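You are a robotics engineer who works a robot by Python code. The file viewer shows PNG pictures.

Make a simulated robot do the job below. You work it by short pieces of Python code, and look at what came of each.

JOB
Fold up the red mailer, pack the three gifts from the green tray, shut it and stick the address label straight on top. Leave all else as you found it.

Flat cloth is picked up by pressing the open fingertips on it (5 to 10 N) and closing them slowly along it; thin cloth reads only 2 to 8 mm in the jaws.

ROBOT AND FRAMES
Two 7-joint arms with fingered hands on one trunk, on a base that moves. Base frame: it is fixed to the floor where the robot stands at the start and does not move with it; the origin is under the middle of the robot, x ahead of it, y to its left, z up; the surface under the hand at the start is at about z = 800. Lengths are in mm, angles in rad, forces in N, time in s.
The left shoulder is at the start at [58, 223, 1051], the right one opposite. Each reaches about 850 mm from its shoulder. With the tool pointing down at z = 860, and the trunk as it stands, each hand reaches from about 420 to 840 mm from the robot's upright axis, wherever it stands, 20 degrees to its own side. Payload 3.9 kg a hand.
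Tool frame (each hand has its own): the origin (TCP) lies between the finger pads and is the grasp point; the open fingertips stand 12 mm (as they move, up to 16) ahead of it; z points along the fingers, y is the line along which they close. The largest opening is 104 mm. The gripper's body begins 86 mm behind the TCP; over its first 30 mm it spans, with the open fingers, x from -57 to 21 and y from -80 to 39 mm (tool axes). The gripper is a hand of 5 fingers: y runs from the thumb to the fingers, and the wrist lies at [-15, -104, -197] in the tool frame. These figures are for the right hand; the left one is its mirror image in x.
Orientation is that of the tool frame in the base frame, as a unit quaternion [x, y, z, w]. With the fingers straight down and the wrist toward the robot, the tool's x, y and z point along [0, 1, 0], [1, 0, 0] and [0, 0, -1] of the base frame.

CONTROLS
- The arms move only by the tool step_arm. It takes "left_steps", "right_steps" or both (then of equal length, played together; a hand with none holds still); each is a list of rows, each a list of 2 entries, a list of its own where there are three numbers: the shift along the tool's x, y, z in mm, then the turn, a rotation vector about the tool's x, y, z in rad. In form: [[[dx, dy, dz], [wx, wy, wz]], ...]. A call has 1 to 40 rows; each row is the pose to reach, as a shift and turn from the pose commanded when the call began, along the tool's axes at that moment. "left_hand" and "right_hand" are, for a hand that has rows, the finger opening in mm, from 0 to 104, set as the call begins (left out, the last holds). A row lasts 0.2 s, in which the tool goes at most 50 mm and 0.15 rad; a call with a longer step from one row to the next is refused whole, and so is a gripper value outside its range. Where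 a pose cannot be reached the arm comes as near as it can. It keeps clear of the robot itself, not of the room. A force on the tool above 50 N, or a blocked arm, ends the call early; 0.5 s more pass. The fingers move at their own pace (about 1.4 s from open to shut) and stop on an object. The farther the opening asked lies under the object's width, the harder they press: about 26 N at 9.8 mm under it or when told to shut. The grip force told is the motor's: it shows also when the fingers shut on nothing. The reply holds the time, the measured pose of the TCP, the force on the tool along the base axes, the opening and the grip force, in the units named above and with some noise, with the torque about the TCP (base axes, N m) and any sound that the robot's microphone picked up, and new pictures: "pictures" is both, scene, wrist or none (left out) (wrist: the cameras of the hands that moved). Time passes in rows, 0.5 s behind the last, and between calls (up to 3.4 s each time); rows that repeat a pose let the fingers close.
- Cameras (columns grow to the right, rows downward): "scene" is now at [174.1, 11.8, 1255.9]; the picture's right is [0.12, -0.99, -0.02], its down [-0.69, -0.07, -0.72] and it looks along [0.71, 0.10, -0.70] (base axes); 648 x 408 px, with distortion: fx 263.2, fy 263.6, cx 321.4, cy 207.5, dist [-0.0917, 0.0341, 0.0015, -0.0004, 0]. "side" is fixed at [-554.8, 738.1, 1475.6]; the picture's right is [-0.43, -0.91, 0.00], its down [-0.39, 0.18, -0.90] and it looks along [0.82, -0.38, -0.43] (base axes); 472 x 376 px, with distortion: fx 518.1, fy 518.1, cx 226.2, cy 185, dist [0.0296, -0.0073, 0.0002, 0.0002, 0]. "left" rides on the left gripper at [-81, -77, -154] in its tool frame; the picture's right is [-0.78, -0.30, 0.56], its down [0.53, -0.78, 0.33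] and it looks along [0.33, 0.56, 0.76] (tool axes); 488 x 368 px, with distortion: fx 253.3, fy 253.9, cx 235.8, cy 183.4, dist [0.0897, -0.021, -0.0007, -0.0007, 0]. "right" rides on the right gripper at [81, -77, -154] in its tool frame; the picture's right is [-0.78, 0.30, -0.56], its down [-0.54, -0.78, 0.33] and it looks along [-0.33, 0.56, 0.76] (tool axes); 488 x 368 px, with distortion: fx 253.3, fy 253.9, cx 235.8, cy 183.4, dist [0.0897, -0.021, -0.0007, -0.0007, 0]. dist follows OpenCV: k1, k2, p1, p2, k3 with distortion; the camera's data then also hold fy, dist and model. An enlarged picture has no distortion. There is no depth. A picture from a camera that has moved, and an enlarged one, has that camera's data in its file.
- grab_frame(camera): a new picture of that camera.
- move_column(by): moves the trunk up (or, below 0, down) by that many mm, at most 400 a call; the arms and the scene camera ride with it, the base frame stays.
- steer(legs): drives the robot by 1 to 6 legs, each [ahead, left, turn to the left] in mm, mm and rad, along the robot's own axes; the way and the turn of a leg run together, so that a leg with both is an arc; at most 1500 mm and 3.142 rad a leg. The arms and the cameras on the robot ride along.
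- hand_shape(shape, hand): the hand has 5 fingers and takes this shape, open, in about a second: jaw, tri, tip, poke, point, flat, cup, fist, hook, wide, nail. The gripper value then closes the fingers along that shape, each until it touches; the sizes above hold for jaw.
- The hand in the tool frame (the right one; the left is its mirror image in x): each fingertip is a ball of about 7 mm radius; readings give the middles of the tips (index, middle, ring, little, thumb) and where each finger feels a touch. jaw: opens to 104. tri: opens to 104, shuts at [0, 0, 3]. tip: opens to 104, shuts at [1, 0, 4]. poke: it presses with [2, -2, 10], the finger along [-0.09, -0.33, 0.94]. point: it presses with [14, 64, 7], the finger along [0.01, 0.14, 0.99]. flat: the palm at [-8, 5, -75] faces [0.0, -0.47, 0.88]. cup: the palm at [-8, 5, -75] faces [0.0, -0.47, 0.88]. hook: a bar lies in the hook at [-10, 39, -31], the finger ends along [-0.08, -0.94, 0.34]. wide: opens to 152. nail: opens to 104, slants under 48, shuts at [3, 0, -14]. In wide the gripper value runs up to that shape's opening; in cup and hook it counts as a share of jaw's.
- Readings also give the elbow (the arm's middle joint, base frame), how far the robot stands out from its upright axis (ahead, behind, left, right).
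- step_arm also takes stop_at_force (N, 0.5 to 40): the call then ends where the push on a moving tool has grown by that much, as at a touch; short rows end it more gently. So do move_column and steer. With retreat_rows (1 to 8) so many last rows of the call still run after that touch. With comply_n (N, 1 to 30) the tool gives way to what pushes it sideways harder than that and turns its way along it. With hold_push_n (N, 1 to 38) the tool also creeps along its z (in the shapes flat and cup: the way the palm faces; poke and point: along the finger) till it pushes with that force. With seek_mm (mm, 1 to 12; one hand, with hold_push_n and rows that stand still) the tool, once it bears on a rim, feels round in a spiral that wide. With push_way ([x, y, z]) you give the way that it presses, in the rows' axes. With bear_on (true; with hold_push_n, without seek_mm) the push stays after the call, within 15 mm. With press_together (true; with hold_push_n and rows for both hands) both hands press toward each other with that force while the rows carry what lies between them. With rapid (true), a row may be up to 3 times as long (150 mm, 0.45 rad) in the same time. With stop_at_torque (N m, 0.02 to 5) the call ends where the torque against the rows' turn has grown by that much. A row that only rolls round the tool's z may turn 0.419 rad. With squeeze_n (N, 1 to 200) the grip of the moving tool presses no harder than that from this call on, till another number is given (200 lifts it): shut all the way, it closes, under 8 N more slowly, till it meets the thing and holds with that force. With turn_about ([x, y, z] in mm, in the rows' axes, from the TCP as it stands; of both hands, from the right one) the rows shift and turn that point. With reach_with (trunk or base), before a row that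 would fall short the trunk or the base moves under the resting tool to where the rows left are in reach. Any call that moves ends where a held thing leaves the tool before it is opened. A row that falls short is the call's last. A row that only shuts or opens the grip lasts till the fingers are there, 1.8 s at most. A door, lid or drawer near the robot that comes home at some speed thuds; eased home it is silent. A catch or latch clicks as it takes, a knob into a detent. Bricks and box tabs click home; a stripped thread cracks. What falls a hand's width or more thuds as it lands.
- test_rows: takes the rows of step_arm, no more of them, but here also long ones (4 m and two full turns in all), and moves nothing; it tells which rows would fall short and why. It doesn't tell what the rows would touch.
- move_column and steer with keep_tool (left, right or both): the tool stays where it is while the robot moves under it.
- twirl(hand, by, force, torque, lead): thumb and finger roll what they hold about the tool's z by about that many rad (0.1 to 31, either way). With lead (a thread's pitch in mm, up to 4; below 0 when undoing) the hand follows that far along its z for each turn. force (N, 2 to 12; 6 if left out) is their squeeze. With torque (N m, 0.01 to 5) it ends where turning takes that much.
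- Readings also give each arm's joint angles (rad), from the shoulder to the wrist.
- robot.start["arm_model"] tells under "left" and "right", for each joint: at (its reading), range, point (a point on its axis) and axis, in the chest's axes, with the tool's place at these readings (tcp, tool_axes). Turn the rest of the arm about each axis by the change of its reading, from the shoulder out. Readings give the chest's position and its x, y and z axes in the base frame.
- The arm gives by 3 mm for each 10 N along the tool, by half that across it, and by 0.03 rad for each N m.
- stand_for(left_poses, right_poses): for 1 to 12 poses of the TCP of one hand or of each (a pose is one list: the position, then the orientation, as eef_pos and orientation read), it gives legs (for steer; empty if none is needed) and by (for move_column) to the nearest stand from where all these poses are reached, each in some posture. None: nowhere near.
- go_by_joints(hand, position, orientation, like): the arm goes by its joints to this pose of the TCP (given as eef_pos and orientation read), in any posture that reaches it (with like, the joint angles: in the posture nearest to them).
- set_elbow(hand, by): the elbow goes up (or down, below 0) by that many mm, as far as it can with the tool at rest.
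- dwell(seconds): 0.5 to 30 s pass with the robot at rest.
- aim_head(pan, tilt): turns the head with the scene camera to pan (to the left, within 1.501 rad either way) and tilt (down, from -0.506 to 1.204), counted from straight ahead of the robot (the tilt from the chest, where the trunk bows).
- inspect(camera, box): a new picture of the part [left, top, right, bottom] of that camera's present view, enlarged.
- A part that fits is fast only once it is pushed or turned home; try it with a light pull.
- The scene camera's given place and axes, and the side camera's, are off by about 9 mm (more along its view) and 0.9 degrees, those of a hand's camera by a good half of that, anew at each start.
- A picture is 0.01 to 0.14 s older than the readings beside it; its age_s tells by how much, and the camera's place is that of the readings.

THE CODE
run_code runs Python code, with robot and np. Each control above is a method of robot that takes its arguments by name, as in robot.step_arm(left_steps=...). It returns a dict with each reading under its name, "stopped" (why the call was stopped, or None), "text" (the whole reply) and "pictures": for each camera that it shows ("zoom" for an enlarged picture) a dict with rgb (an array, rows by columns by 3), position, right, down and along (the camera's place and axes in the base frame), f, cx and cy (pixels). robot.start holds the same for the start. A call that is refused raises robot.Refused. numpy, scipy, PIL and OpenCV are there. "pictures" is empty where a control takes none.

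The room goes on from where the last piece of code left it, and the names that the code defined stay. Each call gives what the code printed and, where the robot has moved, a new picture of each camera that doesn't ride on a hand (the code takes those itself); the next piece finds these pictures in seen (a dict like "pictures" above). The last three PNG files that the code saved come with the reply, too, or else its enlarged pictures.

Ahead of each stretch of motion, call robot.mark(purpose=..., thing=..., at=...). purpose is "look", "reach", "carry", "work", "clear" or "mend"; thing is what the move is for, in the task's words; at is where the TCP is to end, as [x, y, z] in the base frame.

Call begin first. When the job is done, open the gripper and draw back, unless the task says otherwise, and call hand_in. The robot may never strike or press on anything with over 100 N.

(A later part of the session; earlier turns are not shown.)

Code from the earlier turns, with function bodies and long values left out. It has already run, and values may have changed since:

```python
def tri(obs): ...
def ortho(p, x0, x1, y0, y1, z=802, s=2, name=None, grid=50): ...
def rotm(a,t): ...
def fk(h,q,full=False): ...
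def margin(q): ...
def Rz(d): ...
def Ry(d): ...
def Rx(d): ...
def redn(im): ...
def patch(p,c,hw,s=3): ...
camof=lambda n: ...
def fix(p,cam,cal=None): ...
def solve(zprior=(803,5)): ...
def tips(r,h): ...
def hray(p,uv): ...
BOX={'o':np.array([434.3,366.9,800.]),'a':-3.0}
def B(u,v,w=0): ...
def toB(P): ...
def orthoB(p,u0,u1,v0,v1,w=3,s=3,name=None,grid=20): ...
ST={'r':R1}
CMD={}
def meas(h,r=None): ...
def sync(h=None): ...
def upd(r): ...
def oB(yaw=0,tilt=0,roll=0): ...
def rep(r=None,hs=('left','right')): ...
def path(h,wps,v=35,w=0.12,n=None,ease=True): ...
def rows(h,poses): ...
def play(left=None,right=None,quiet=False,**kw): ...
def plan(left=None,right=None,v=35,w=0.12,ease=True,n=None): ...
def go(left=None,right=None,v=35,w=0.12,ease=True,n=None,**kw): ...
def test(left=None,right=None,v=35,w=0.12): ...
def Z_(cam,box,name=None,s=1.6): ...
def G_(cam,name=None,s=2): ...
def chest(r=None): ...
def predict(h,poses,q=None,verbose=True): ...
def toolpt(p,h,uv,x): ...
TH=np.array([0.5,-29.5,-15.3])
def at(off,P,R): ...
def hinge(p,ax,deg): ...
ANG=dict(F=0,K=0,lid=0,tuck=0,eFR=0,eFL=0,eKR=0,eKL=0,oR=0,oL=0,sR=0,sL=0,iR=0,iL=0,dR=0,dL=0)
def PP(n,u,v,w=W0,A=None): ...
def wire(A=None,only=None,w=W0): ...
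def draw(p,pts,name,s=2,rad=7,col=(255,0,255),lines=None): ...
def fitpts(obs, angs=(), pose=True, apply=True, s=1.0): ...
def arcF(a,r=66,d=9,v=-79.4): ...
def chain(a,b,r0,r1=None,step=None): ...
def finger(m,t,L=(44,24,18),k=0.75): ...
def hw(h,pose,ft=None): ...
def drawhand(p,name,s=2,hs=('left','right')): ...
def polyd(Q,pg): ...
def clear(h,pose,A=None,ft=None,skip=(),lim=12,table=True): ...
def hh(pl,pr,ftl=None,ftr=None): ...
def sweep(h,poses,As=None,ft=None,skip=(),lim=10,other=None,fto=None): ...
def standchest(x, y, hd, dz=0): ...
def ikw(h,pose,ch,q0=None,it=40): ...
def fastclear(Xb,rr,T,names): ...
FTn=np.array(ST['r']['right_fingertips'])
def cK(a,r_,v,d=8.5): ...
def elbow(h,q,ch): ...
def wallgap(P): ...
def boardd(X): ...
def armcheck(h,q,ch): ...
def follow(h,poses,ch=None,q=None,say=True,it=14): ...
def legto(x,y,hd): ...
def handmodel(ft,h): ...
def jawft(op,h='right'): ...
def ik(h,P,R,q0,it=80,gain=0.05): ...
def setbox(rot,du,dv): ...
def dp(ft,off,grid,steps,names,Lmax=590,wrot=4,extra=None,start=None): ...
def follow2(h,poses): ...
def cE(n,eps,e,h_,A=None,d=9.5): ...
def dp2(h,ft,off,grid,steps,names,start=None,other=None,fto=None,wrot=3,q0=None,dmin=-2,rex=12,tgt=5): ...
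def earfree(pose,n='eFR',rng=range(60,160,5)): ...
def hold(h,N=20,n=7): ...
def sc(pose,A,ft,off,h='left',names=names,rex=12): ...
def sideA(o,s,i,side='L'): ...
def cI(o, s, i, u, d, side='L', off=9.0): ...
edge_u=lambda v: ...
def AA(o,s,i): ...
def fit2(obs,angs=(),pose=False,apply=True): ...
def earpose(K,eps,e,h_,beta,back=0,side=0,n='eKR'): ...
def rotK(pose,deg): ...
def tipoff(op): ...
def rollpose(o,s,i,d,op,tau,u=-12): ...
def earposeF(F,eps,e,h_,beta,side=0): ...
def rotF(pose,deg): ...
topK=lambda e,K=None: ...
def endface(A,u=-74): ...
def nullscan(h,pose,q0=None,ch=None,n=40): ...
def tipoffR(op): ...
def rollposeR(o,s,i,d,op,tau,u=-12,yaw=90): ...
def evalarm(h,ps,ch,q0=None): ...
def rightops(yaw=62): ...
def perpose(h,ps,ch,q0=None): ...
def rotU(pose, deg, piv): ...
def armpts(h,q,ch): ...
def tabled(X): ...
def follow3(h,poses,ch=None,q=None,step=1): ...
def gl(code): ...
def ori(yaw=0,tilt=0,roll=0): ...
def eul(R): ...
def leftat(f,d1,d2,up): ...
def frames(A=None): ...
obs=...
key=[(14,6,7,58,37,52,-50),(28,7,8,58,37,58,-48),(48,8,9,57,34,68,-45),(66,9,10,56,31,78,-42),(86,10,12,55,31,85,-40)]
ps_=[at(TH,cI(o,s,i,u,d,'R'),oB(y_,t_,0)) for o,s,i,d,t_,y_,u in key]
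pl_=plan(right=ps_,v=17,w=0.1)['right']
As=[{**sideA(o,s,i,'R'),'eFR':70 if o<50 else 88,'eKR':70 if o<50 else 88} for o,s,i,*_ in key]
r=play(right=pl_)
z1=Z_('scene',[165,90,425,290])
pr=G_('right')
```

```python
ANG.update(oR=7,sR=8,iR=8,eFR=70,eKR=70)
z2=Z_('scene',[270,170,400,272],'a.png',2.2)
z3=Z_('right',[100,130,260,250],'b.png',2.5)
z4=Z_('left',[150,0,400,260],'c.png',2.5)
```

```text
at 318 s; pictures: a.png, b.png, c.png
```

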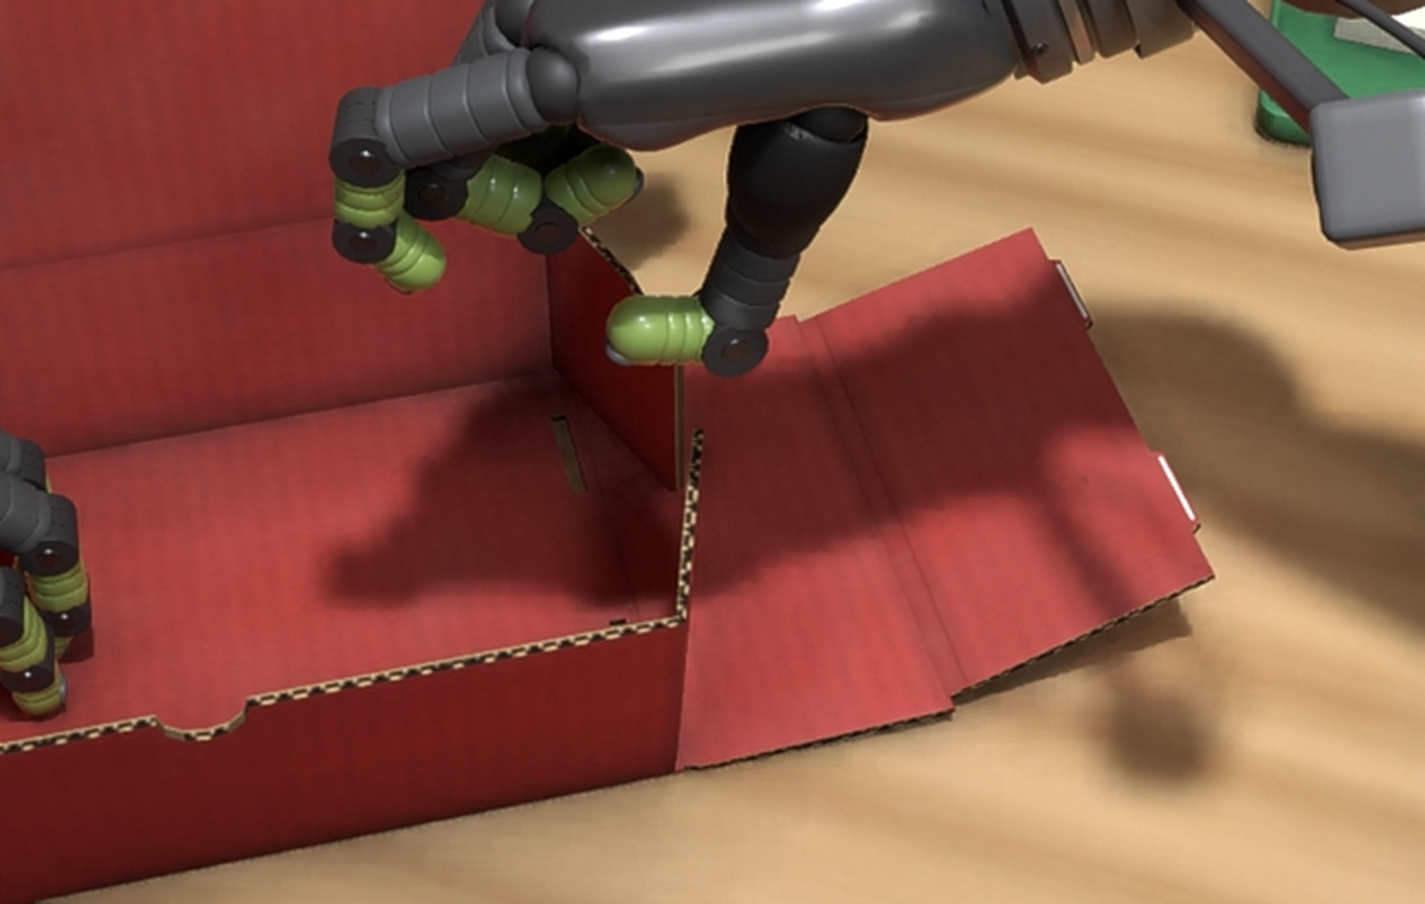

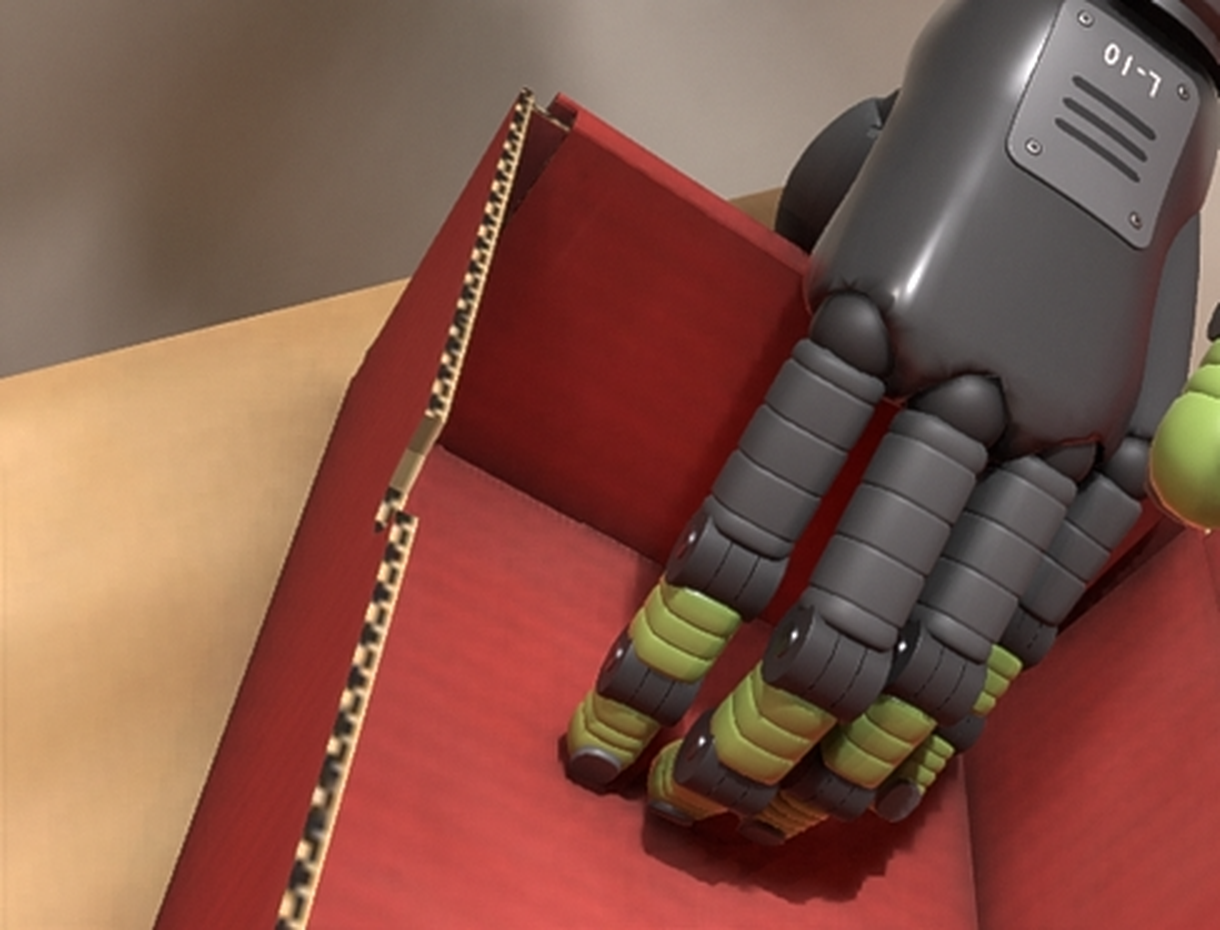

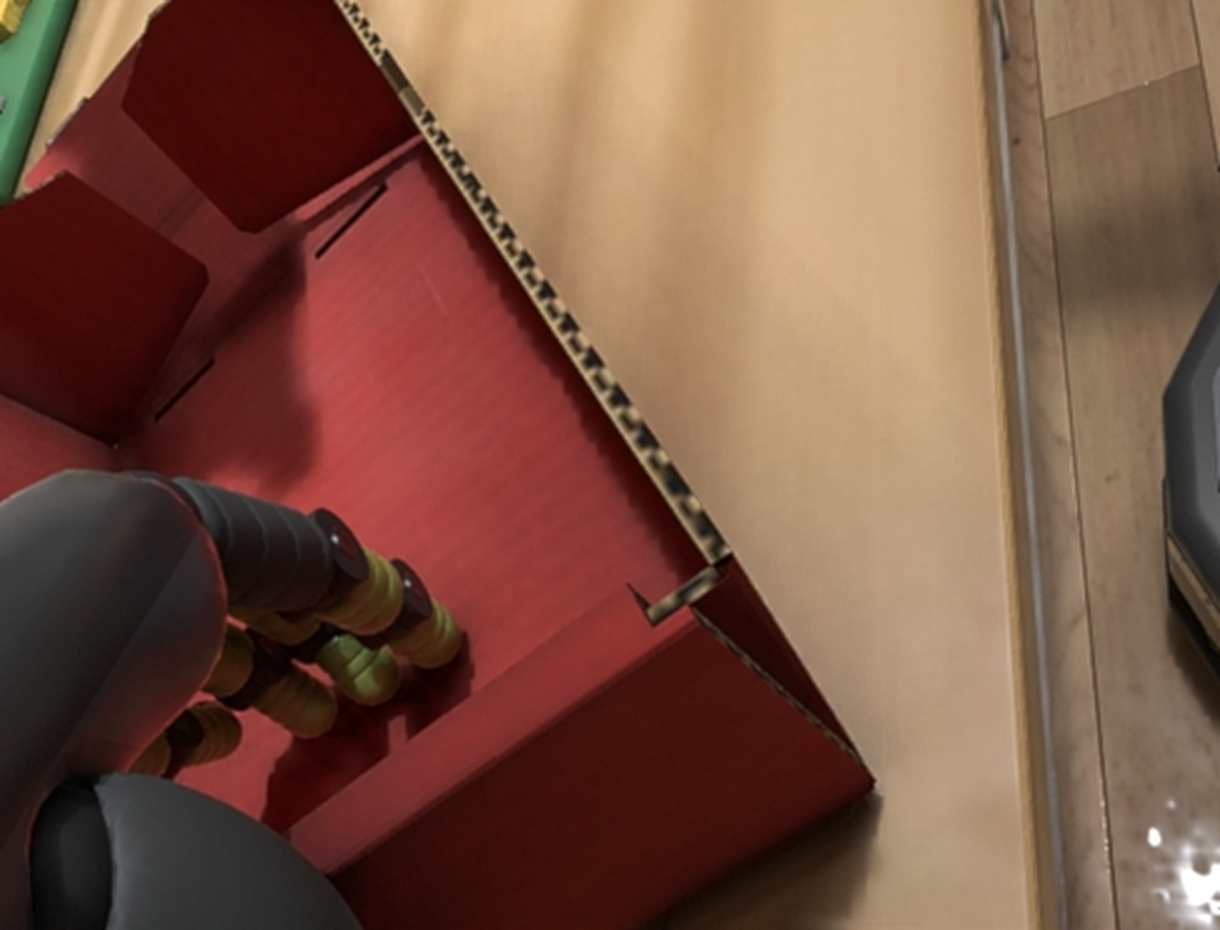

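```python
obs=[(z2,(681,620),2.2,'F',(-151.7,-118,1.8)),(z2,(699,432),2.2,'eFR',(-134.5,-190,1.8)),(z2,(678,489),2.2,'eKR',(81.5,-189,1.8)),(z2,(1213,577),2.2,'iR',(-71,-276)),(z2,(1031,229),2.2,'iR',(71,-276)),
(z2,(953,712),2.2,'oR',(-78,-196.5)),(z2,(797,317),2.2,'oR',(78,-196.5)),(z2,(677,770),2.2,'oR',(-78,-121)),
(z4,(122,102),2.5,'eFR',(-134.5,-190)),(z4,(243,231),2.5,'eFR',(-83,-190)),(z4,(65,172),2.5,'eKR',(134.5,-190)),(z4,(205,265),2.5,'eKR',(83,-190)),(z4,(722,560),2.5,'F',(-151.7,118,1.8)),(z4,(875,785),2.5,'oL',(-78,121,0.3)),
(z4,(386,184),2.5,'base',(-56.5,-117)),(z4,(316,257),2.5,'base',(-24.5,-112)),(z3,(527,92),2.5,'F',(-151.7,118,1.8)),
(z1,(215,358),2.2,'dL',(272,176)),(z1,(907,264),2.2,'dR',(272,-176))]
fit2(obs,('K','F','oR','iR','eFR','eKR','lid'),pose=True)
draw(z2,[],'a.png',2.2,lines=wire(ANG)); draw(z4,[],'c.png',2.5,lines=wire(ANG))
print([toB(PP('iR',u,v,0.3)) for u,v in[(-71,-276),(-74,-203)]],[toB(PP(n,u,-190,1.8)) for n,u in[('eFR',-83),('eFR',-134.5),('eKR',83),('eKR',134.5)]])
```

```text
box [444.2 462.2 800. ] 28.16 {'K': 84.1, 'F': 84.8, 'oR': 2.1, 'iR': 12.8, 'eFR': 71.5, 'eKR': 71.0, 'lid': 2.1} res [0.3 0.9 0.2 0.1 0.3 0.2 0.4 1.9 0.8 0.5 0.7 0.9 1.4 1.  0.3 1.9 2.  0.9 1.7]
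[array([ -71. , -270.7,   32.8]), array([ -74. , -203.4,    4.4])] [array([  -9.1, -140.9,   14.5]), array([ -13.8, -140.9,   65.8]), array([   9.4, -141.4,   15.3]), array([  14.8, -141.4,   66.5])]
at 318 s; pictures: a.png, c.png
```

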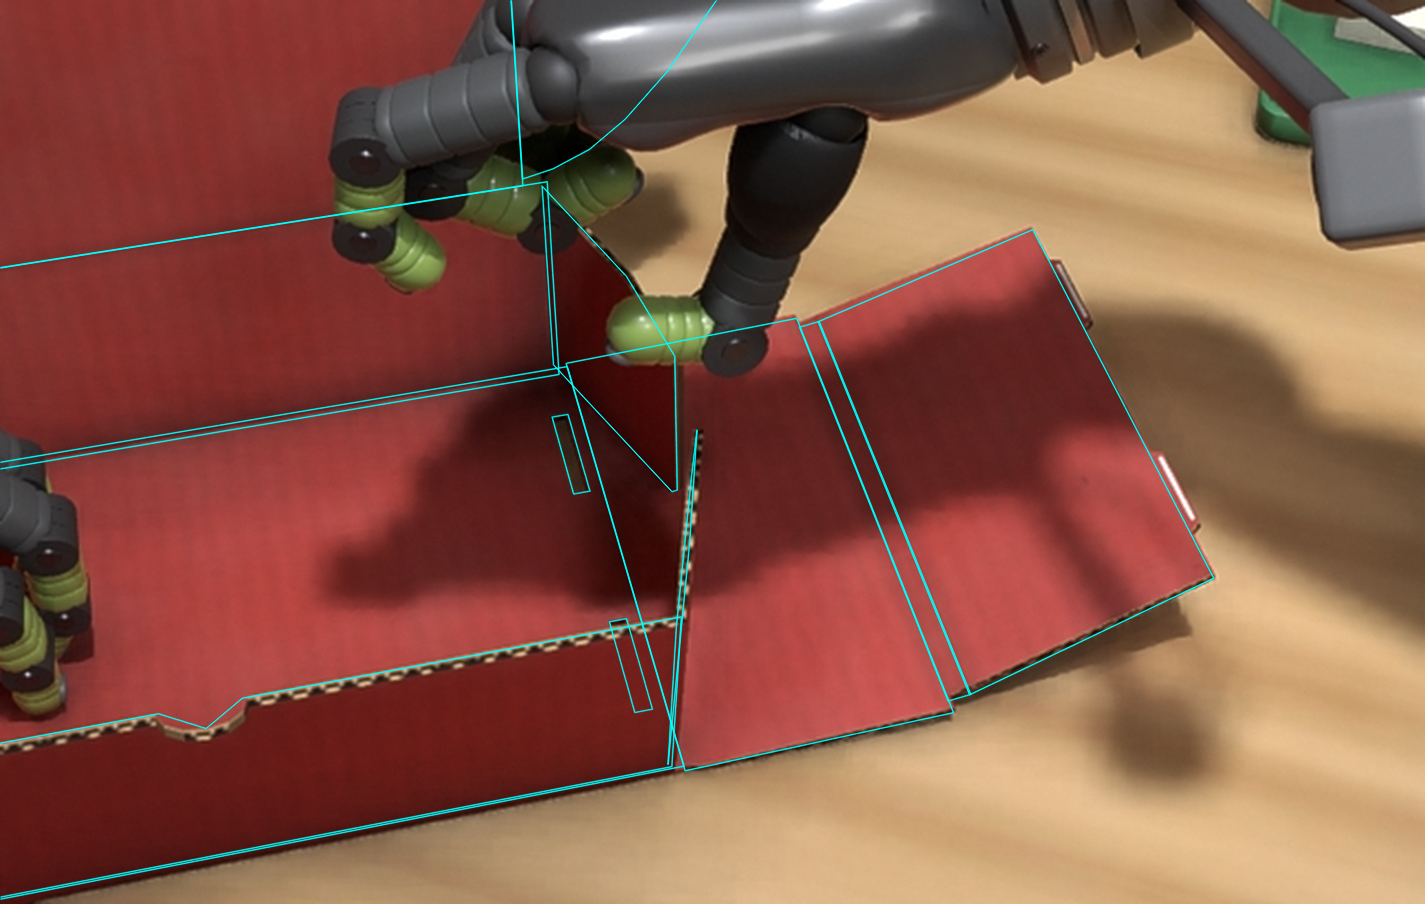

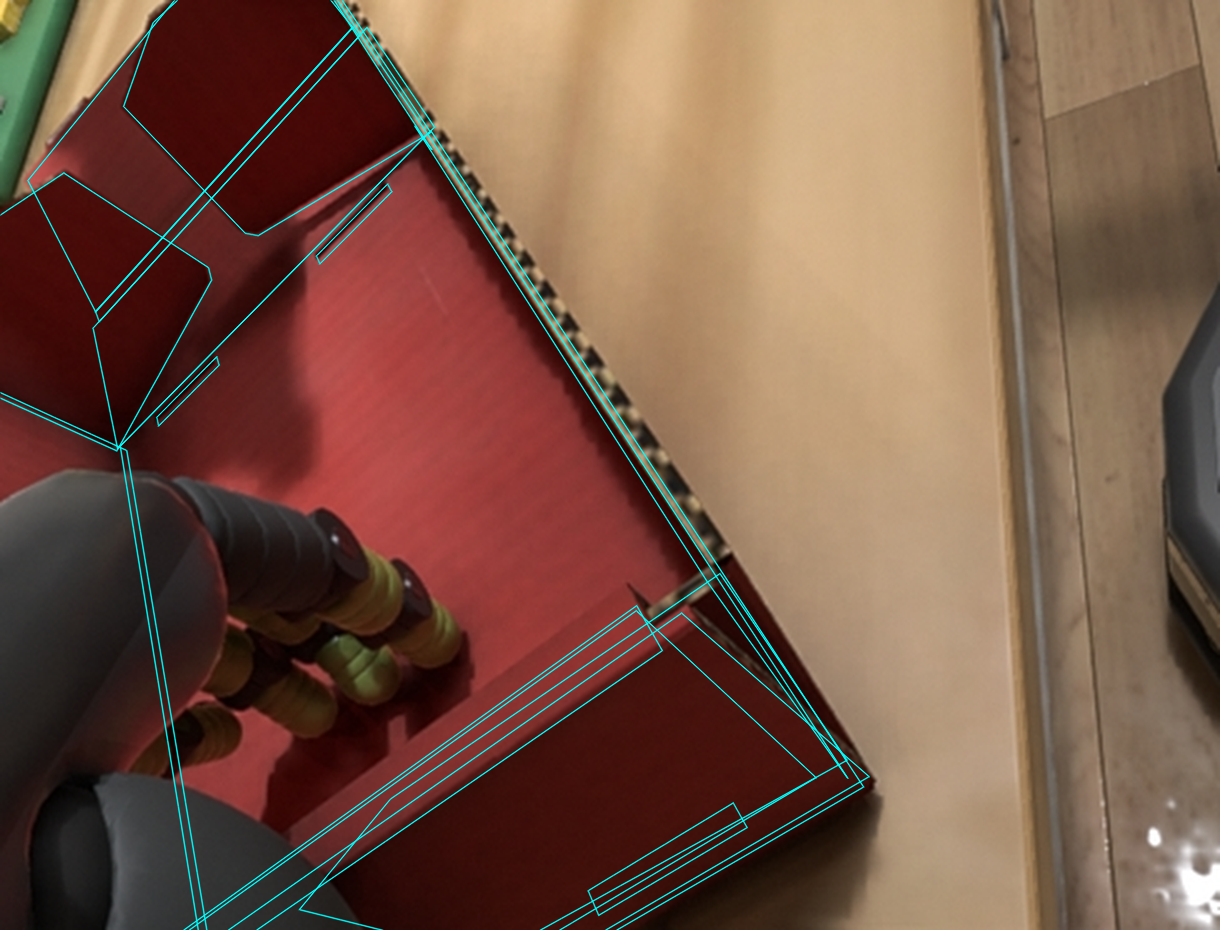

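```python
FTn90=FTn.copy(); FTn90[0]=[0.6,52,3]; FTn90[4]=[0.5,-52,3]
for yw,t_ in[(8,14),(12,18),(15,12)]:
    wa=[(B(-25,-135,128),oB(58,26,0)),(B(-8,-176,85),oB(26,t_+3,0)),(B(-3,-176,38),oB(yw,t_,0))]
    wb=[(B(-2,-120,36),oB(yw,t_,0)),(B(0,-100,38),oB(yw,t_,0))]
    wc=[(B(0,-74,46),oB(yw,t_,0))]
    p1=plan(right=wa,v=30,w=0.13)['right']; print(yw,t_,len(p1)); sweep('right',p1,ft=FTn,lim=12); q=follow3('right',p1+wb+wc,step=2); print(q)
    sweep('right',wb,[dict(eFR=100,eKR=105),dict(eFR=120,eKR=125)],ft=FTn,lim=10)
    sweep('right',wc,[dict(eFR=150,eKR=157)],ft=FTn90,lim=14,other=meas('left'))
```

```text
8 14 13
right {} hands 
right 0.91/77/206 0.82/83/208 0.61/104/207 0.23/150/204 0.24/147/194 0.41/114/176 0.45/104/152 0.50/132/152 elbow [ 399.3   26.3 1144.9]
[ 1.7  0.3 -2.   1.8  0.5 -1.   1.7]
right {'th/eFR': (-9.4, 1), 'idx/eKR': (-5.6, 1), 'thT/eFR': (3.0, 1), 'th/F': (4.7, 1), 'idxT/eKR': (4.8, 0)} hands 
right {'th/eFR': (-10.0, 0), 'thT/eFR': (-2.1, 0), 'idxT/eKR': (0.1, 0), 'idx/eKR': (1.4, 0), 'th/F': (10.4, 0)} hands (103, 'ring', 'idx', 0)
12 18 12
right {} hands 
right 0.91/77/206 0.81/83/208 0.59/106/207 0.24/146/198 0.34/124/182 0.40/106/157 0.46/114/139 0.49/141/149 elbow [ 400.    16.5 1143.4]
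[ 1.7  0.3 -2.1  1.8  0.4 -0.9  1.7]
right {'th/eFR': (-7.2, 1), 'idx/eKR': (-5.6, 1), 'th/F': (1.1, 1), 'idxT/eKR': (3.9, 0), 'thT/eFR': (4.9, 1)} hands 
right {'th/eFR': (-9.3, 0), 'idxT/eKR': (0.5, 0), 'thT/eFR': (0.7, 0), 'idx/eKR': (2.1, 0), 'th/F': (7.4, 0)} hands (101, 'ring', 'idx', 0)
15 12 12
right {} hands 
right 0.91/77/206 0.82/83/208 0.59/105/208 0.21/157/208 0.19/161/201 0.40/116/177 0.48/119/155 0.51/145/165 elbow [ 399.5   16.8 1151.7]
[ 1.8  0.3 -2.1  1.7  0.6 -0.8  1.6]
right {'idx/eKR': (-8.7, 0), 'th/eFR': (-1.9, 1), 'idxT/eKR': (1.7, 0), 'thT/eFR': (6.8, 1), 'th/F': (8.6, 1)} hands 
right {'th/eFR': (-4.5, 0), 'idxT/eKR': (-1.5, 0), 'idx/eKR': (-0.4, 0), 'thT/eFR': (1.7, 0), 'th/F': (13.4, 0)} hands (97, 'ring', 'idxT', 0)
at 318 s; pictures: none, as the robot has not moved
```

```python
def earang(p,ft,name):
    for a_ in range(176,60,-2):
        c=clear('right',p,{name:a_},ft,lim=0.01,table=False)
        if any(k.endswith('/'+name) for k in c): return a_+1
    return None
def ftn(op):
    f=FTn.copy(); t=np.clip((op-44)/(56-44),0,1); y_=op/2+7.3; f[0]=[0.6,y_,-14.4+17.4*t]; f[4]=[0.5,-y_,-15.3+18.3*t]; return f
for yw,t_ in[(8,10),(12,10)]:
    for u_,v_,w_,op in[(2,-150,38,44),(2,-130,38,44),(2,-110,40,44),(2,-95,44,60),(2,-80,46,76),(2,-72,46,82),(2,-70,46,86)]:
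        p=(B(u_,v_,w_),oB(yw,t_,0)); print(yw,v_,op,earang(p,ftn(op),'eFR'),earang(p,ftn(op),'eKR'),{k:round(float(x)) for k,x in clear('right',p,None,ftn(op),lim=14).items() if '/e' not in k})
    follow3('right',[(B(2,v_,40),oB(yw,t_,0)) for v_ in(-176,-130,-70)],q=q)
```

```text
8 -150 44 63 73 {}
8 -130 44 83 101 {}
8 -110 44 117 127 {'th/F': 13}
8 -95 60 133 139 {}
8 -80 76 151 153 {}
8 -72 82 157 157 {}
8 -70 86 159 159 {}
right 0.45/112/164 0.49/126/164 0.53/158/164 elbow [ 398.1   36.5 1148.3]
12 -150 44 None 77 {}
12 -130 44 81 105 {}
12 -110 44 107 129 {'th/F': 14}
12 -95 60 127 141 {}
12 -80 76 147 153 {}
12 -72 82 155 157 {}
12 -70 86 157 159 {}
right 0.43/112/164 0.47/125/164 0.51/155/164 elbow [ 398.6   30.5 1151. ]
at 318 s; pictures: none, as the robot has not moved
```

```python
Oe=oB(10,10,0)
wa=[(B(-25,-138,126),oB(58,25,0)),(B(-6,-178,82),oB(24,13,0)),(B(1,-170,42),Oe),(B(2,-140,38),Oe),(B(2,-104,41),Oe)]
p1=plan(right=wa,v=24,w=0.13)['right']; print(len(p1)); sweep('right',p1[:-6],ft=FTn,lim=12); follow3('right',p1,step=2)
robot.mark(purpose='mend',thing='the two right ears of the red mailer',at=B(2,-76,46).tolist())
r=play(right=p1)
if not r['stopped']:
    r=go(right=[(B(2,-76,46),Oe)],n=5,right_hand=80); rep(r,['left'])
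z4=Z_('left',[150,0,400,260]); ANG.update(eFR=153,eKR=155); draw(z4,[],'c.png',2.5,lines=wire(ANG,['eFR','eKR']))
z2=Z_('scene',[240,160,400,280],'a.png',2.2)
```

```text
16
right {} hands 
right 0.91/77/206 0.81/83/208 0.62/103/208 0.25/150/209 0.10/181/204 0.39/122/180 0.44/120/163 0.46/133/162 elbow [ 399.3    6.8 1158.4]
right tcpB [  -0.9 -104.8   42.5] F [ 0.1 -1.4  0.8] w 44.2 g 0.0 elbB [-251.1 -357.1  398.5] marg 0.31
  > left_touch: [[-10.1, 53.7, 10.3], [6.9, 50.9, 9.6], -, -, [-9.0, -26.0, -64.7]]
  > right_touch: [[6.3, 52.0, -24.0], -, -, -, [6.7, -53.2, -21.2]]
  > right joints allow a turn about the tool's z of: [2.443, -2.793]
right tcpB [ -0.6 -77.2  46.6] F [-0.4 -1.4 -1.1] w 83.8 g 7.2 elbB [-243.3 -353.3  376.7] marg 0.44
  > left_touch: [[-10.8, 53.7, 9.7], [6.8, 50.6, 10.2], -, -, [-8.9, -26.1, -63.8]]
  > right_touch: [[4.1, 46.7, 5.5], -, -, -, [8.3, -49.1, -35.0]]
  > right joints allow a turn about the tool's z of: [2.618, -0.873]
left tcpB [-9.1 97.9 12.2] F [-0.3  2.  19.7] w 83.9 g 0.5 elbB [-215.9  407.1  226.8] marg 0.80
  > left_touch: [[-10.8, 53.7, 9.7], [6.8, 50.6, 10.2], -, -, [-8.9, -26.1, -63.8]]
  > right_touch: [[4.1, 46.7, 5.5], -, -, -, [8.3, -49.1, -35.0]]
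  > right joints allow a turn about the tool's z of: [2.618, -0.873]
at 323 s; pictures: scene, side, c.png, a.png
```

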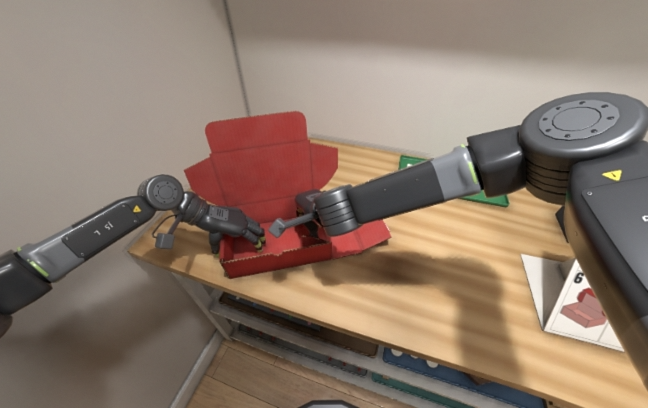

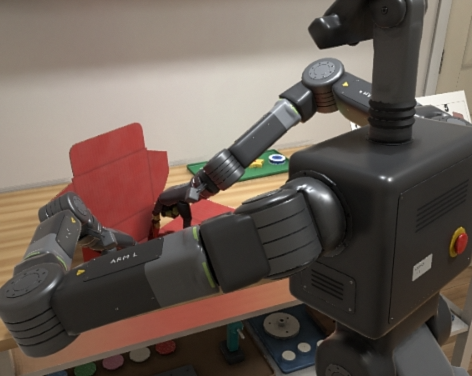

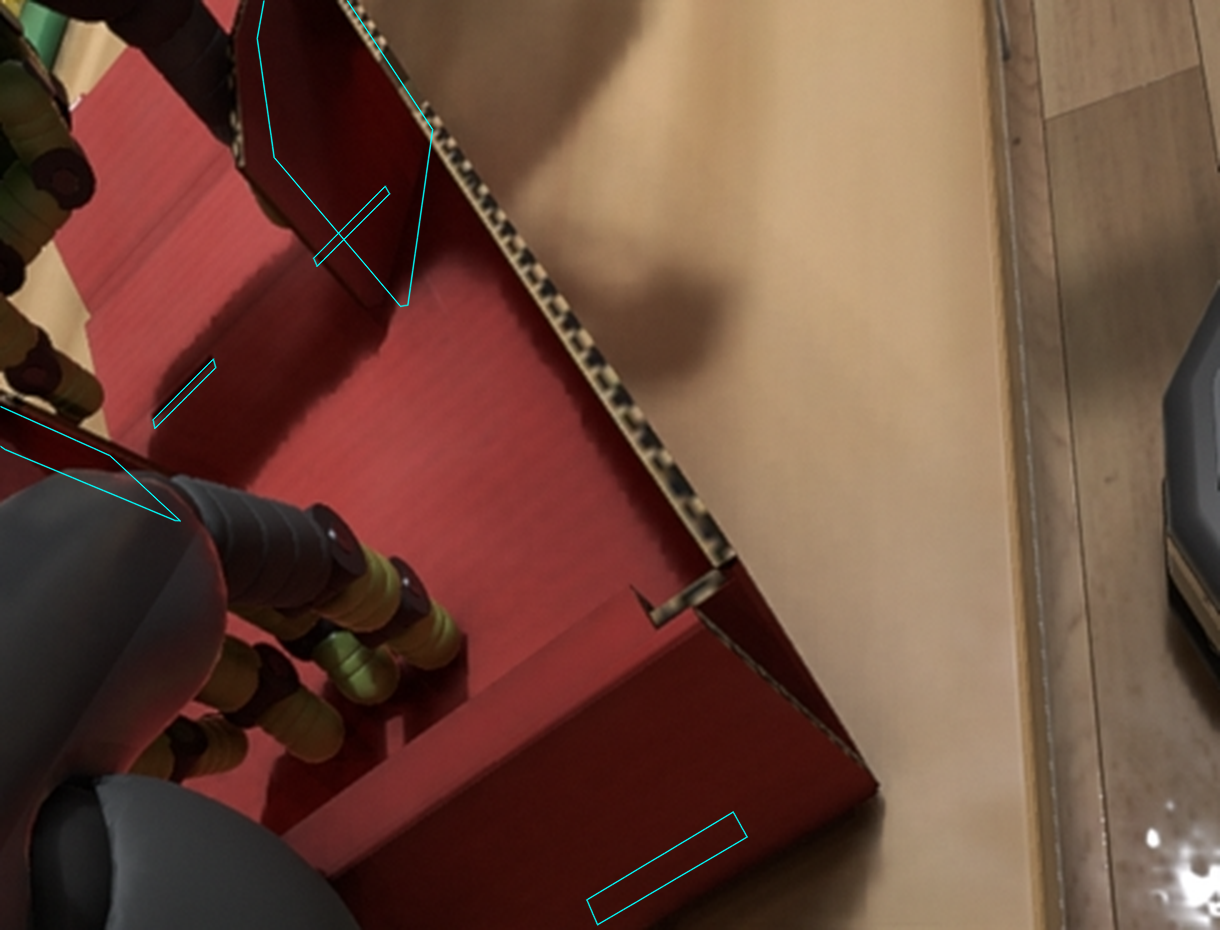

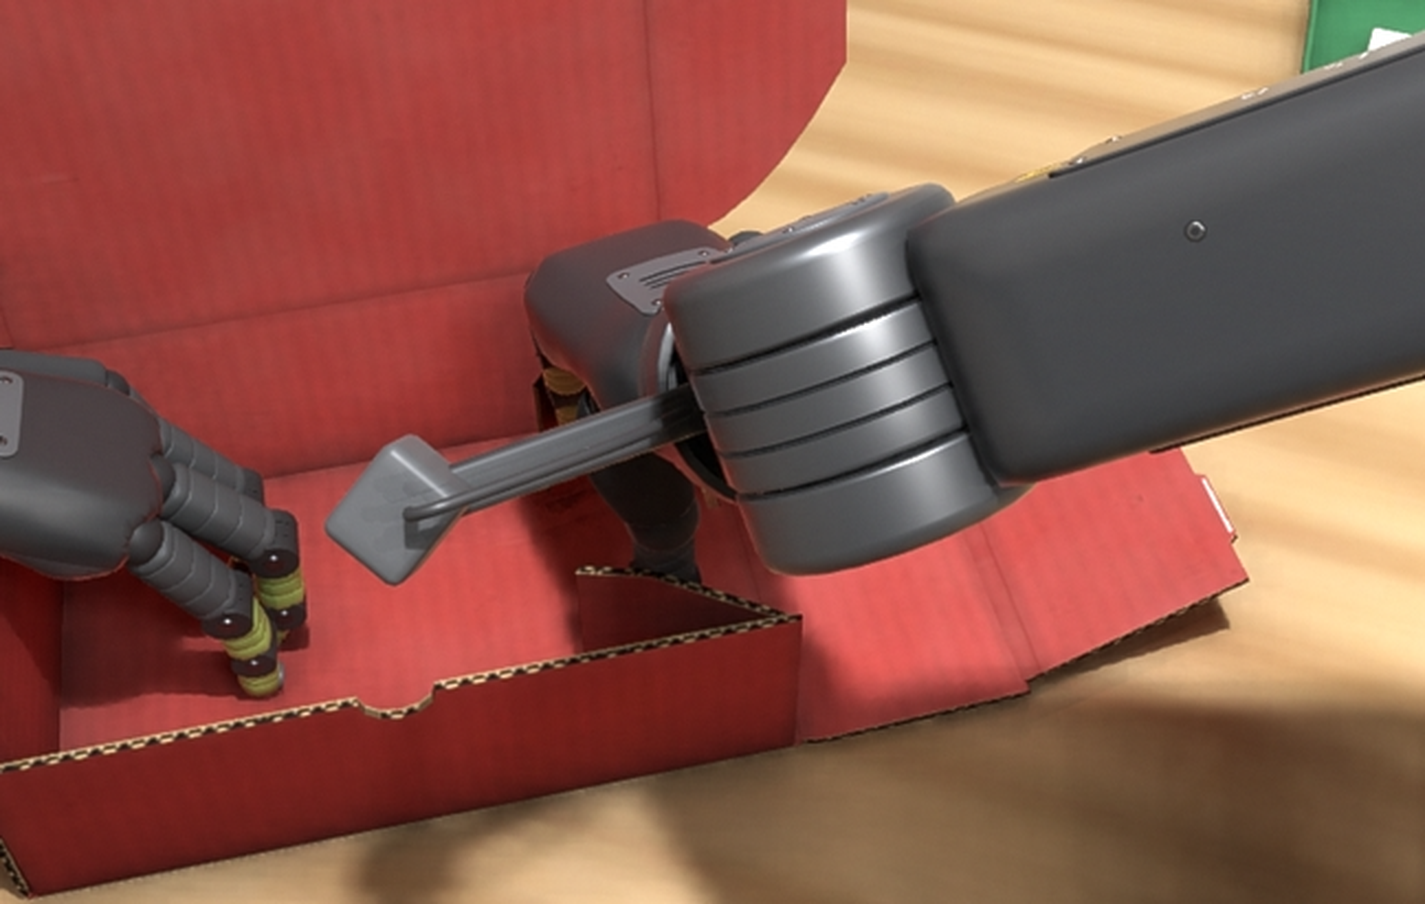

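```python
ANG.update(eFR=84,eKR=84,oR=2,sR=10,iR=11)
print(toB(cI(2,10,11,-46,53,'R')))
wa=[(B(0,-84,84),Oe),(B(-12,-125,104),oB(16,16,0)),(B(-50,-225,86),oB(36,31,0)),at(TH,B(-84,-300,30),oB(44,37,0)),at(TH,B(-70,-281,15),oB(46,38,0)),at(TH,cI(2,10,11,-47,54,'R',off=10),oB(48,39,0))]
p1=plan(right=wa,v=26,w=0.12)['right']; print(len(p1)); sweep('right',p1[5:],ft=FTn,lim=12); q=follow3('right',p1,step=2)
key=[(14,10,12,54,40,54,-47),(28,11,12,54,39,60,-46),(48,11,12,54,36,69,-44),(66,12,13,54,33,78,-42),(86,13,14,54,33,85,-40)]
ps_=[at(TH,cI(o,s,i,u,d,'R'),oB(y_,t_,0)) for o,s,i,d,t_,y_,u in key]
for p,k in zip(ps_,key): print(k,{a:round(float(b),1) for a,b in clear('right',p,sideA(*k[:3],'R'),FTn,lim=10).items()})
follow3('right',ps_,q=q)
```

```text
[ -46.  -255.1   18.2]
16
right {'thT/iR': (1.0, 10), 'th/iR': (2.9, 10), 'th/table': (4.0, 9), 'mid/iR': (6.4, 9), 'thT/table': (7.2, 8), 'ring/iR': (9.0, 10)} hands 
right 0.45/176/189 0.45/171/211 0.43/140/210 0.44/118/186 0.57/95/153 0.71/49/111 0.86/21/71 0.94/29/59 elbow [ 318.3 -180.9 1011.1]
(14, 10, 12, 54, 40, 54, -47) {'ring/iR': 7.4, 'th/iR': 3.1, 'thT/iR': 0.0}
(28, 11, 12, 54, 39, 60, -46) {'mid/iR': 9.1, 'ring/iR': 5.8, 'th/iR': 4.2, 'thT/iR': -0.0}
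(48, 11, 12, 54, 36, 69, -44) {'mid/iR': 6.7, 'ring/iR': 5.8, 'th/iR': 5.3, 'thT/iR': -0.0}
(66, 12, 13, 54, 33, 78, -42) {'mid/iR': 6.5, 'ring/iR': 7.3, 'th/iR': 5.9, 'thT/iR': -0.0}
(86, 13, 14, 54, 33, 85, -40) {'mid/iR': 10.0, 'th/iR': 5.6, 'thT/iR': -0.0}
right 0.99/35/86 0.99/46/120 0.95/68/163 0.90/74/191 0.91/80/196 elbow [ 393.3  -59.1 1098.1]
at 323 s; pictures: none, as the robot has not moved
```

```python
wa=[(B(0,-84,84),Oe),(B(-12,-125,104),oB(16,16,0)),(B(-56,-218,86),oB(33,31,0)),at(TH,B(-94,-284,32),oB(39,37,0)),at(TH,B(-78,-274,15),oB(42,38,0)),at(TH,cI(2,10,11,-47,54,'R',off=10),oB(47,39,0))]
p1=plan(right=wa,v=24,w=0.12)['right']; print(len(p1)); sweep('right',p1[5:],ft=FTn,lim=12); q=follow3('right',p1,step=1)
robot.mark(purpose='reach',thing='right side panel of the red mailer',at=p1[-1][0].tolist())
r=play(right=p1,right_hand=44)
z4=Z_('left',[150,0,400,260]); draw(z4,[],'c.png',2.5,lines=wire(ANG,['eFR','eKR']))
z2=Z_('scene',[270,170,400,272]); draw(z2,[],'a.png',2.2,lines=wire(ANG))
pr=G_('right'); draw(pr,[],'b.png',2,lines=wire(ANG,['oR','sR','iR','eFR','eKR']))
```

```text
16
right {'thT/iR': (1.0, 10), 'th/iR': (2.8, 10), 'th/table': (4.0, 8), 'mid/iR': (4.9, 8), 'thT/table': (7.2, 8), 'ring/iR': (8.6, 9)} hands 
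right 0.45/175/188 0.45/178/203 0.45/172/211 0.45/159/215 0.44/142/211 0.43/125/200 0.44/117/187 0.47/117/172 0.51/104/155 0.54/87/137 0.60/67/114 0.67/47/90 0.75/37/71 0.83/33/60 0.89/32/59 0.96/32/60 elbow [ 308.2 -181.7  993.4]
right tcpB [ -0.8 -86.6  86. ] F [ 0.2 -0.  -1. ] w 71.8 g 7.5 elbB [-254.  -366.5  400.6] marg 0.46
  > left_touch: [[-10.3, 54.0, 10.4], [8.4, 52.6, 10.2], -, -, [-8.5, -25.8, -64.0]]
  > right joints allow a turn about the tool's z of: [2.443, -0.698]
  > stopped in row 4 (right hand): the held thing left the tool; the commanded pose is now the measured one
at 325 s; pictures: scene, side, c.png, a.png, b.png
```

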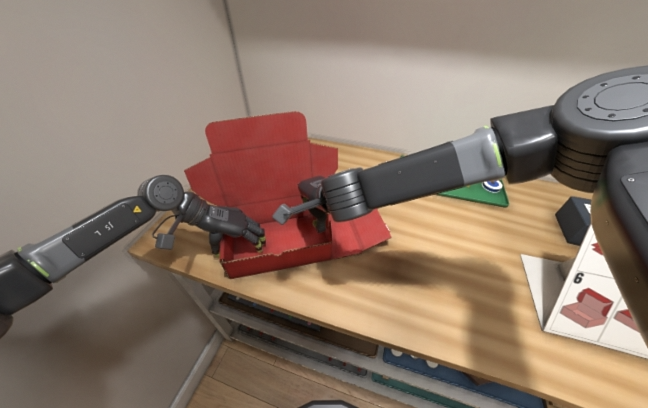

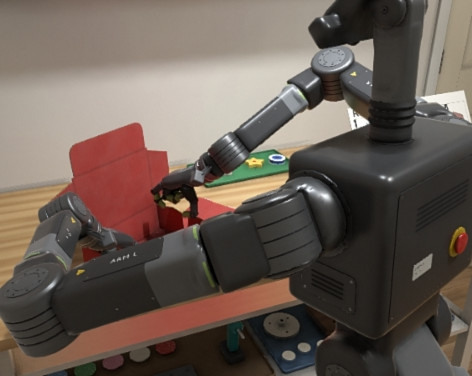

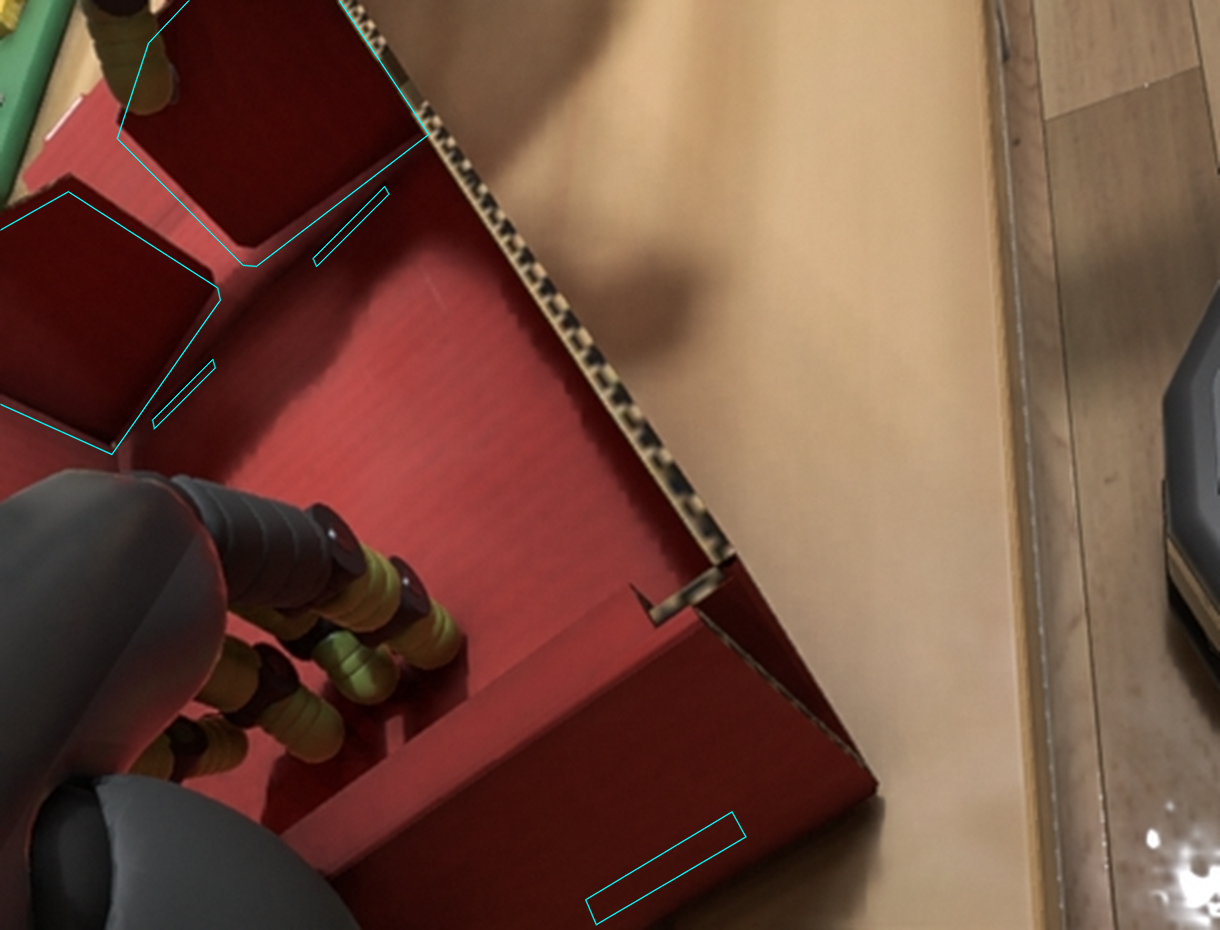

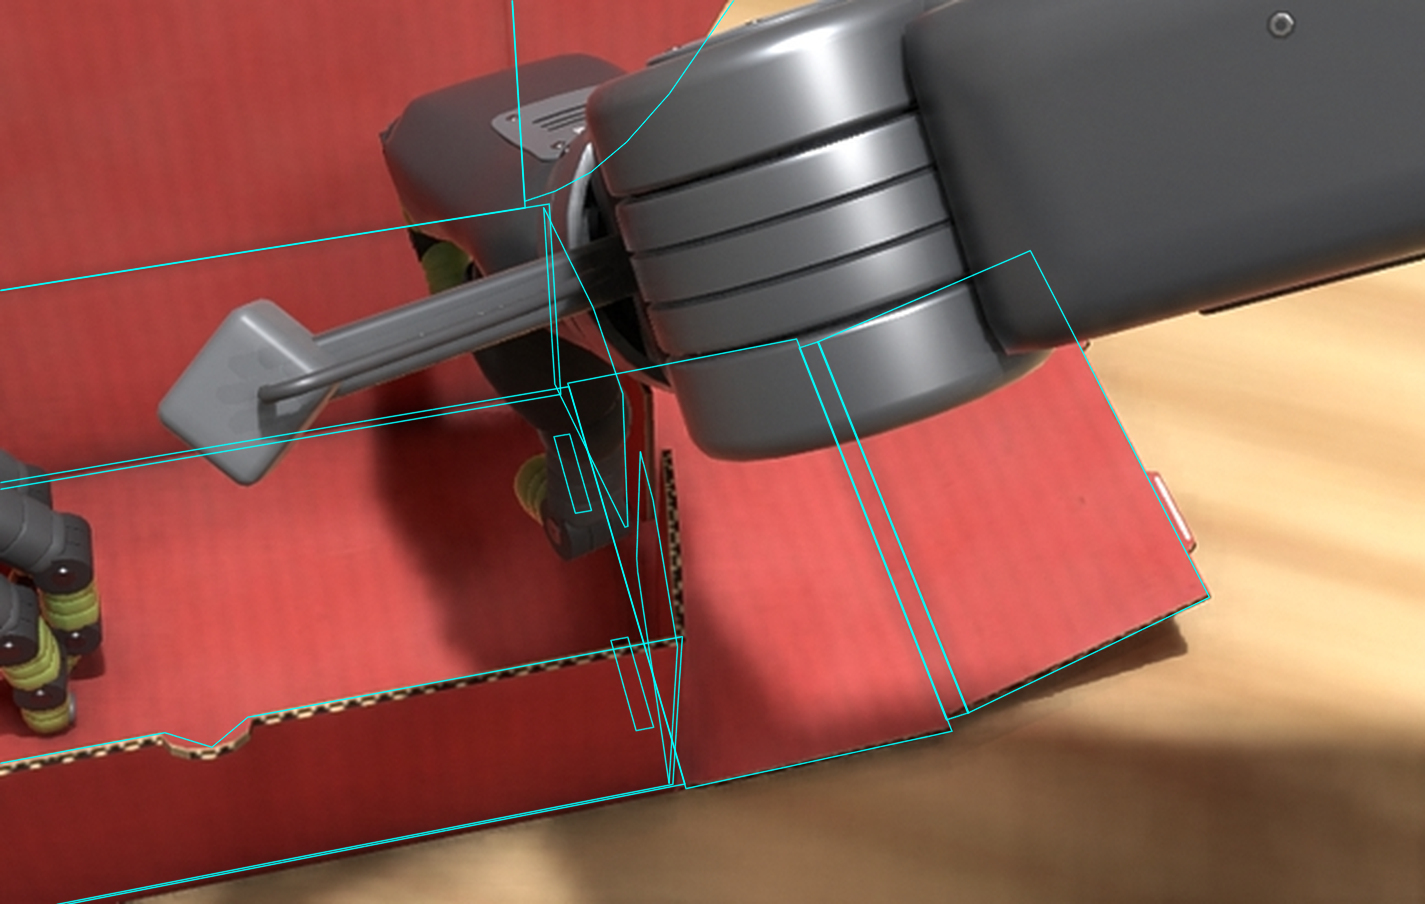

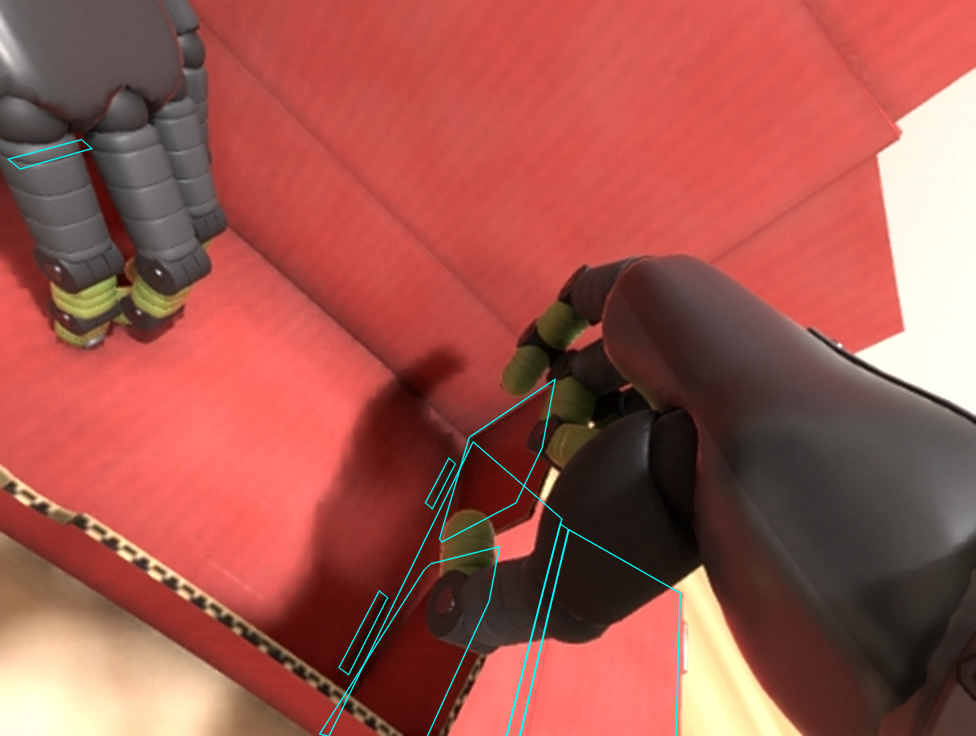

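```python
obs=[(z4,(117,122),2.5,'eFR',(-134.5,-190)),(z4,(243,247),2.5,'eFR',(-83,-190)),(z4,(70,175),2.5,'eKR',(134.5,-190)),(z4,(212,272),2.5,'eKR',(83,-190)),(z2,(667,451),2.2,'eFR',(-134.5,-190,1.8))]
fit2(obs,('eFR','eKR'))
for u_,v_,w_,op in[(2,-76,46,80),(3,-104,44,80),(3,-70,46,104),(3,-64,46,104),(3,-100,46,104),(3,-120,46,104),(3,-135,46,104),(3,-145,46,104)]:
    p=(B(u_,v_,w_),Oe); print(v_,op,earang(p,ftn(op),'eFR'),earang(p,ftn(op),'eKR'),{k:round(float(x)) for k,x in clear('right',p,None,ftn(op),lim=14).items() if '/e' not in k})
wa=[(B(1,-98,103),Oe),(B(2,-150,102),Oe),(B(3,-168,72),Oe),(B(3,-152,45),Oe),(B(3,-104,44),Oe)]
p1=plan(right=wa,v=24,w=0.13)['right']; print(len(p1)); sweep('right',p1[1:-3],ft=ftn(80),lim=12); follow3('right',p1)
```

```text
box [444.2 462.2 800. ] 28.16 {'eFR': 78.3, 'eKR': 76.2} res [0.7 1.6 2.6 1.2 1.2]
-76 80 153 155 {}
-104 80 121 139 {}
-70 104 165 169 {'th/F': 10, 'idxT/K': 12}
-64 104 167 169 {'th/F': 10, 'idxT/K': 12}
-100 104 139 157 {'th/F': 10, 'idxT/K': 12}
-120 104 87 135 {'th/F': 14, 'idxT/K': 12}
-135 104 None 97 {'idxT/K': 13}
-145 104 None 81 {}
10
right {'idx/eKR': (5.0, 5), 'idxT/eKR': (9.9, 5), 'thT/eFR': (10.5, 1)} hands 
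right 0.46/179/225 0.45/174/227 0.43/166/226 0.42/160/226 0.40/148/211 0.40/136/187 0.41/130/169 0.42/135/168 0.43/141/168 0.45/150/168 elbow [ 397.    11.  1168.3]
at 325 s; pictures: none, as the robot has not moved
```

```python
robot.mark(purpose='mend',thing='the two right ears of the red mailer',at=B(2,-68,46).tolist())
r=play(right=p1,right_hand=80)
if not r['stopped']:
    pa=path('right',[(B(2,-68,46),Oe)],n=4); sv=CMD['right']; CMD['right']=pa[-1]
    pb=path('right',[(B(2,-105,46),Oe),(B(2,-150,50),Oe)],v=9); CMD['right']=sv
    r=play(right=pa+[pa[-1]]*2+pb,right_hand=104); print(len(pb))
z4=Z_('left',[150,0,400,260]); ANG.update(eFR=84,eKR=84); draw(z4,[],'c.png',2.5,lines=wire(ANG,['eFR','eKR']))
pr=G_('right'); draw(pr,[],'b.png',2,lines=wire(ANG,['oR','sR','iR','eFR','eKR']))
```

```text
right tcpB [   1.5 -104.9   42. ] F [ 0.1 -1.3  1.2] w 81.9 g 6.2 elbB [-253.8 -380.2  364.8] marg 0.46
  > left_touch: [[-8.7, 54.0, 9.8], [8.0, 50.9, 10.3], -, -, [-9.2, -26.0, -64.0]]
  > right_touch: [[4.1, 48.7, 4.3], -, -, -, [9.7, -46.7, -36.7]]
  > right joints allow a turn about the tool's z of: [2.618, -2.793]
right tcpB [   0.2 -150.3   48.8] F [ 0.2 -0.1  0.3] w 94.2 g 0.1 elbB [-275.4 -408.4  374.6] marg 0.42
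  > left_touch: [[-10.2, 54.7, 9.8], [6.7, 50.9, 9.8], -, -, [-9.5, -26.2, -63.8]]
  > right joints allow a turn about the tool's z of: [2.443, -0.698]
11
at 332 s; pictures: scene, side, c.png, b.png
```

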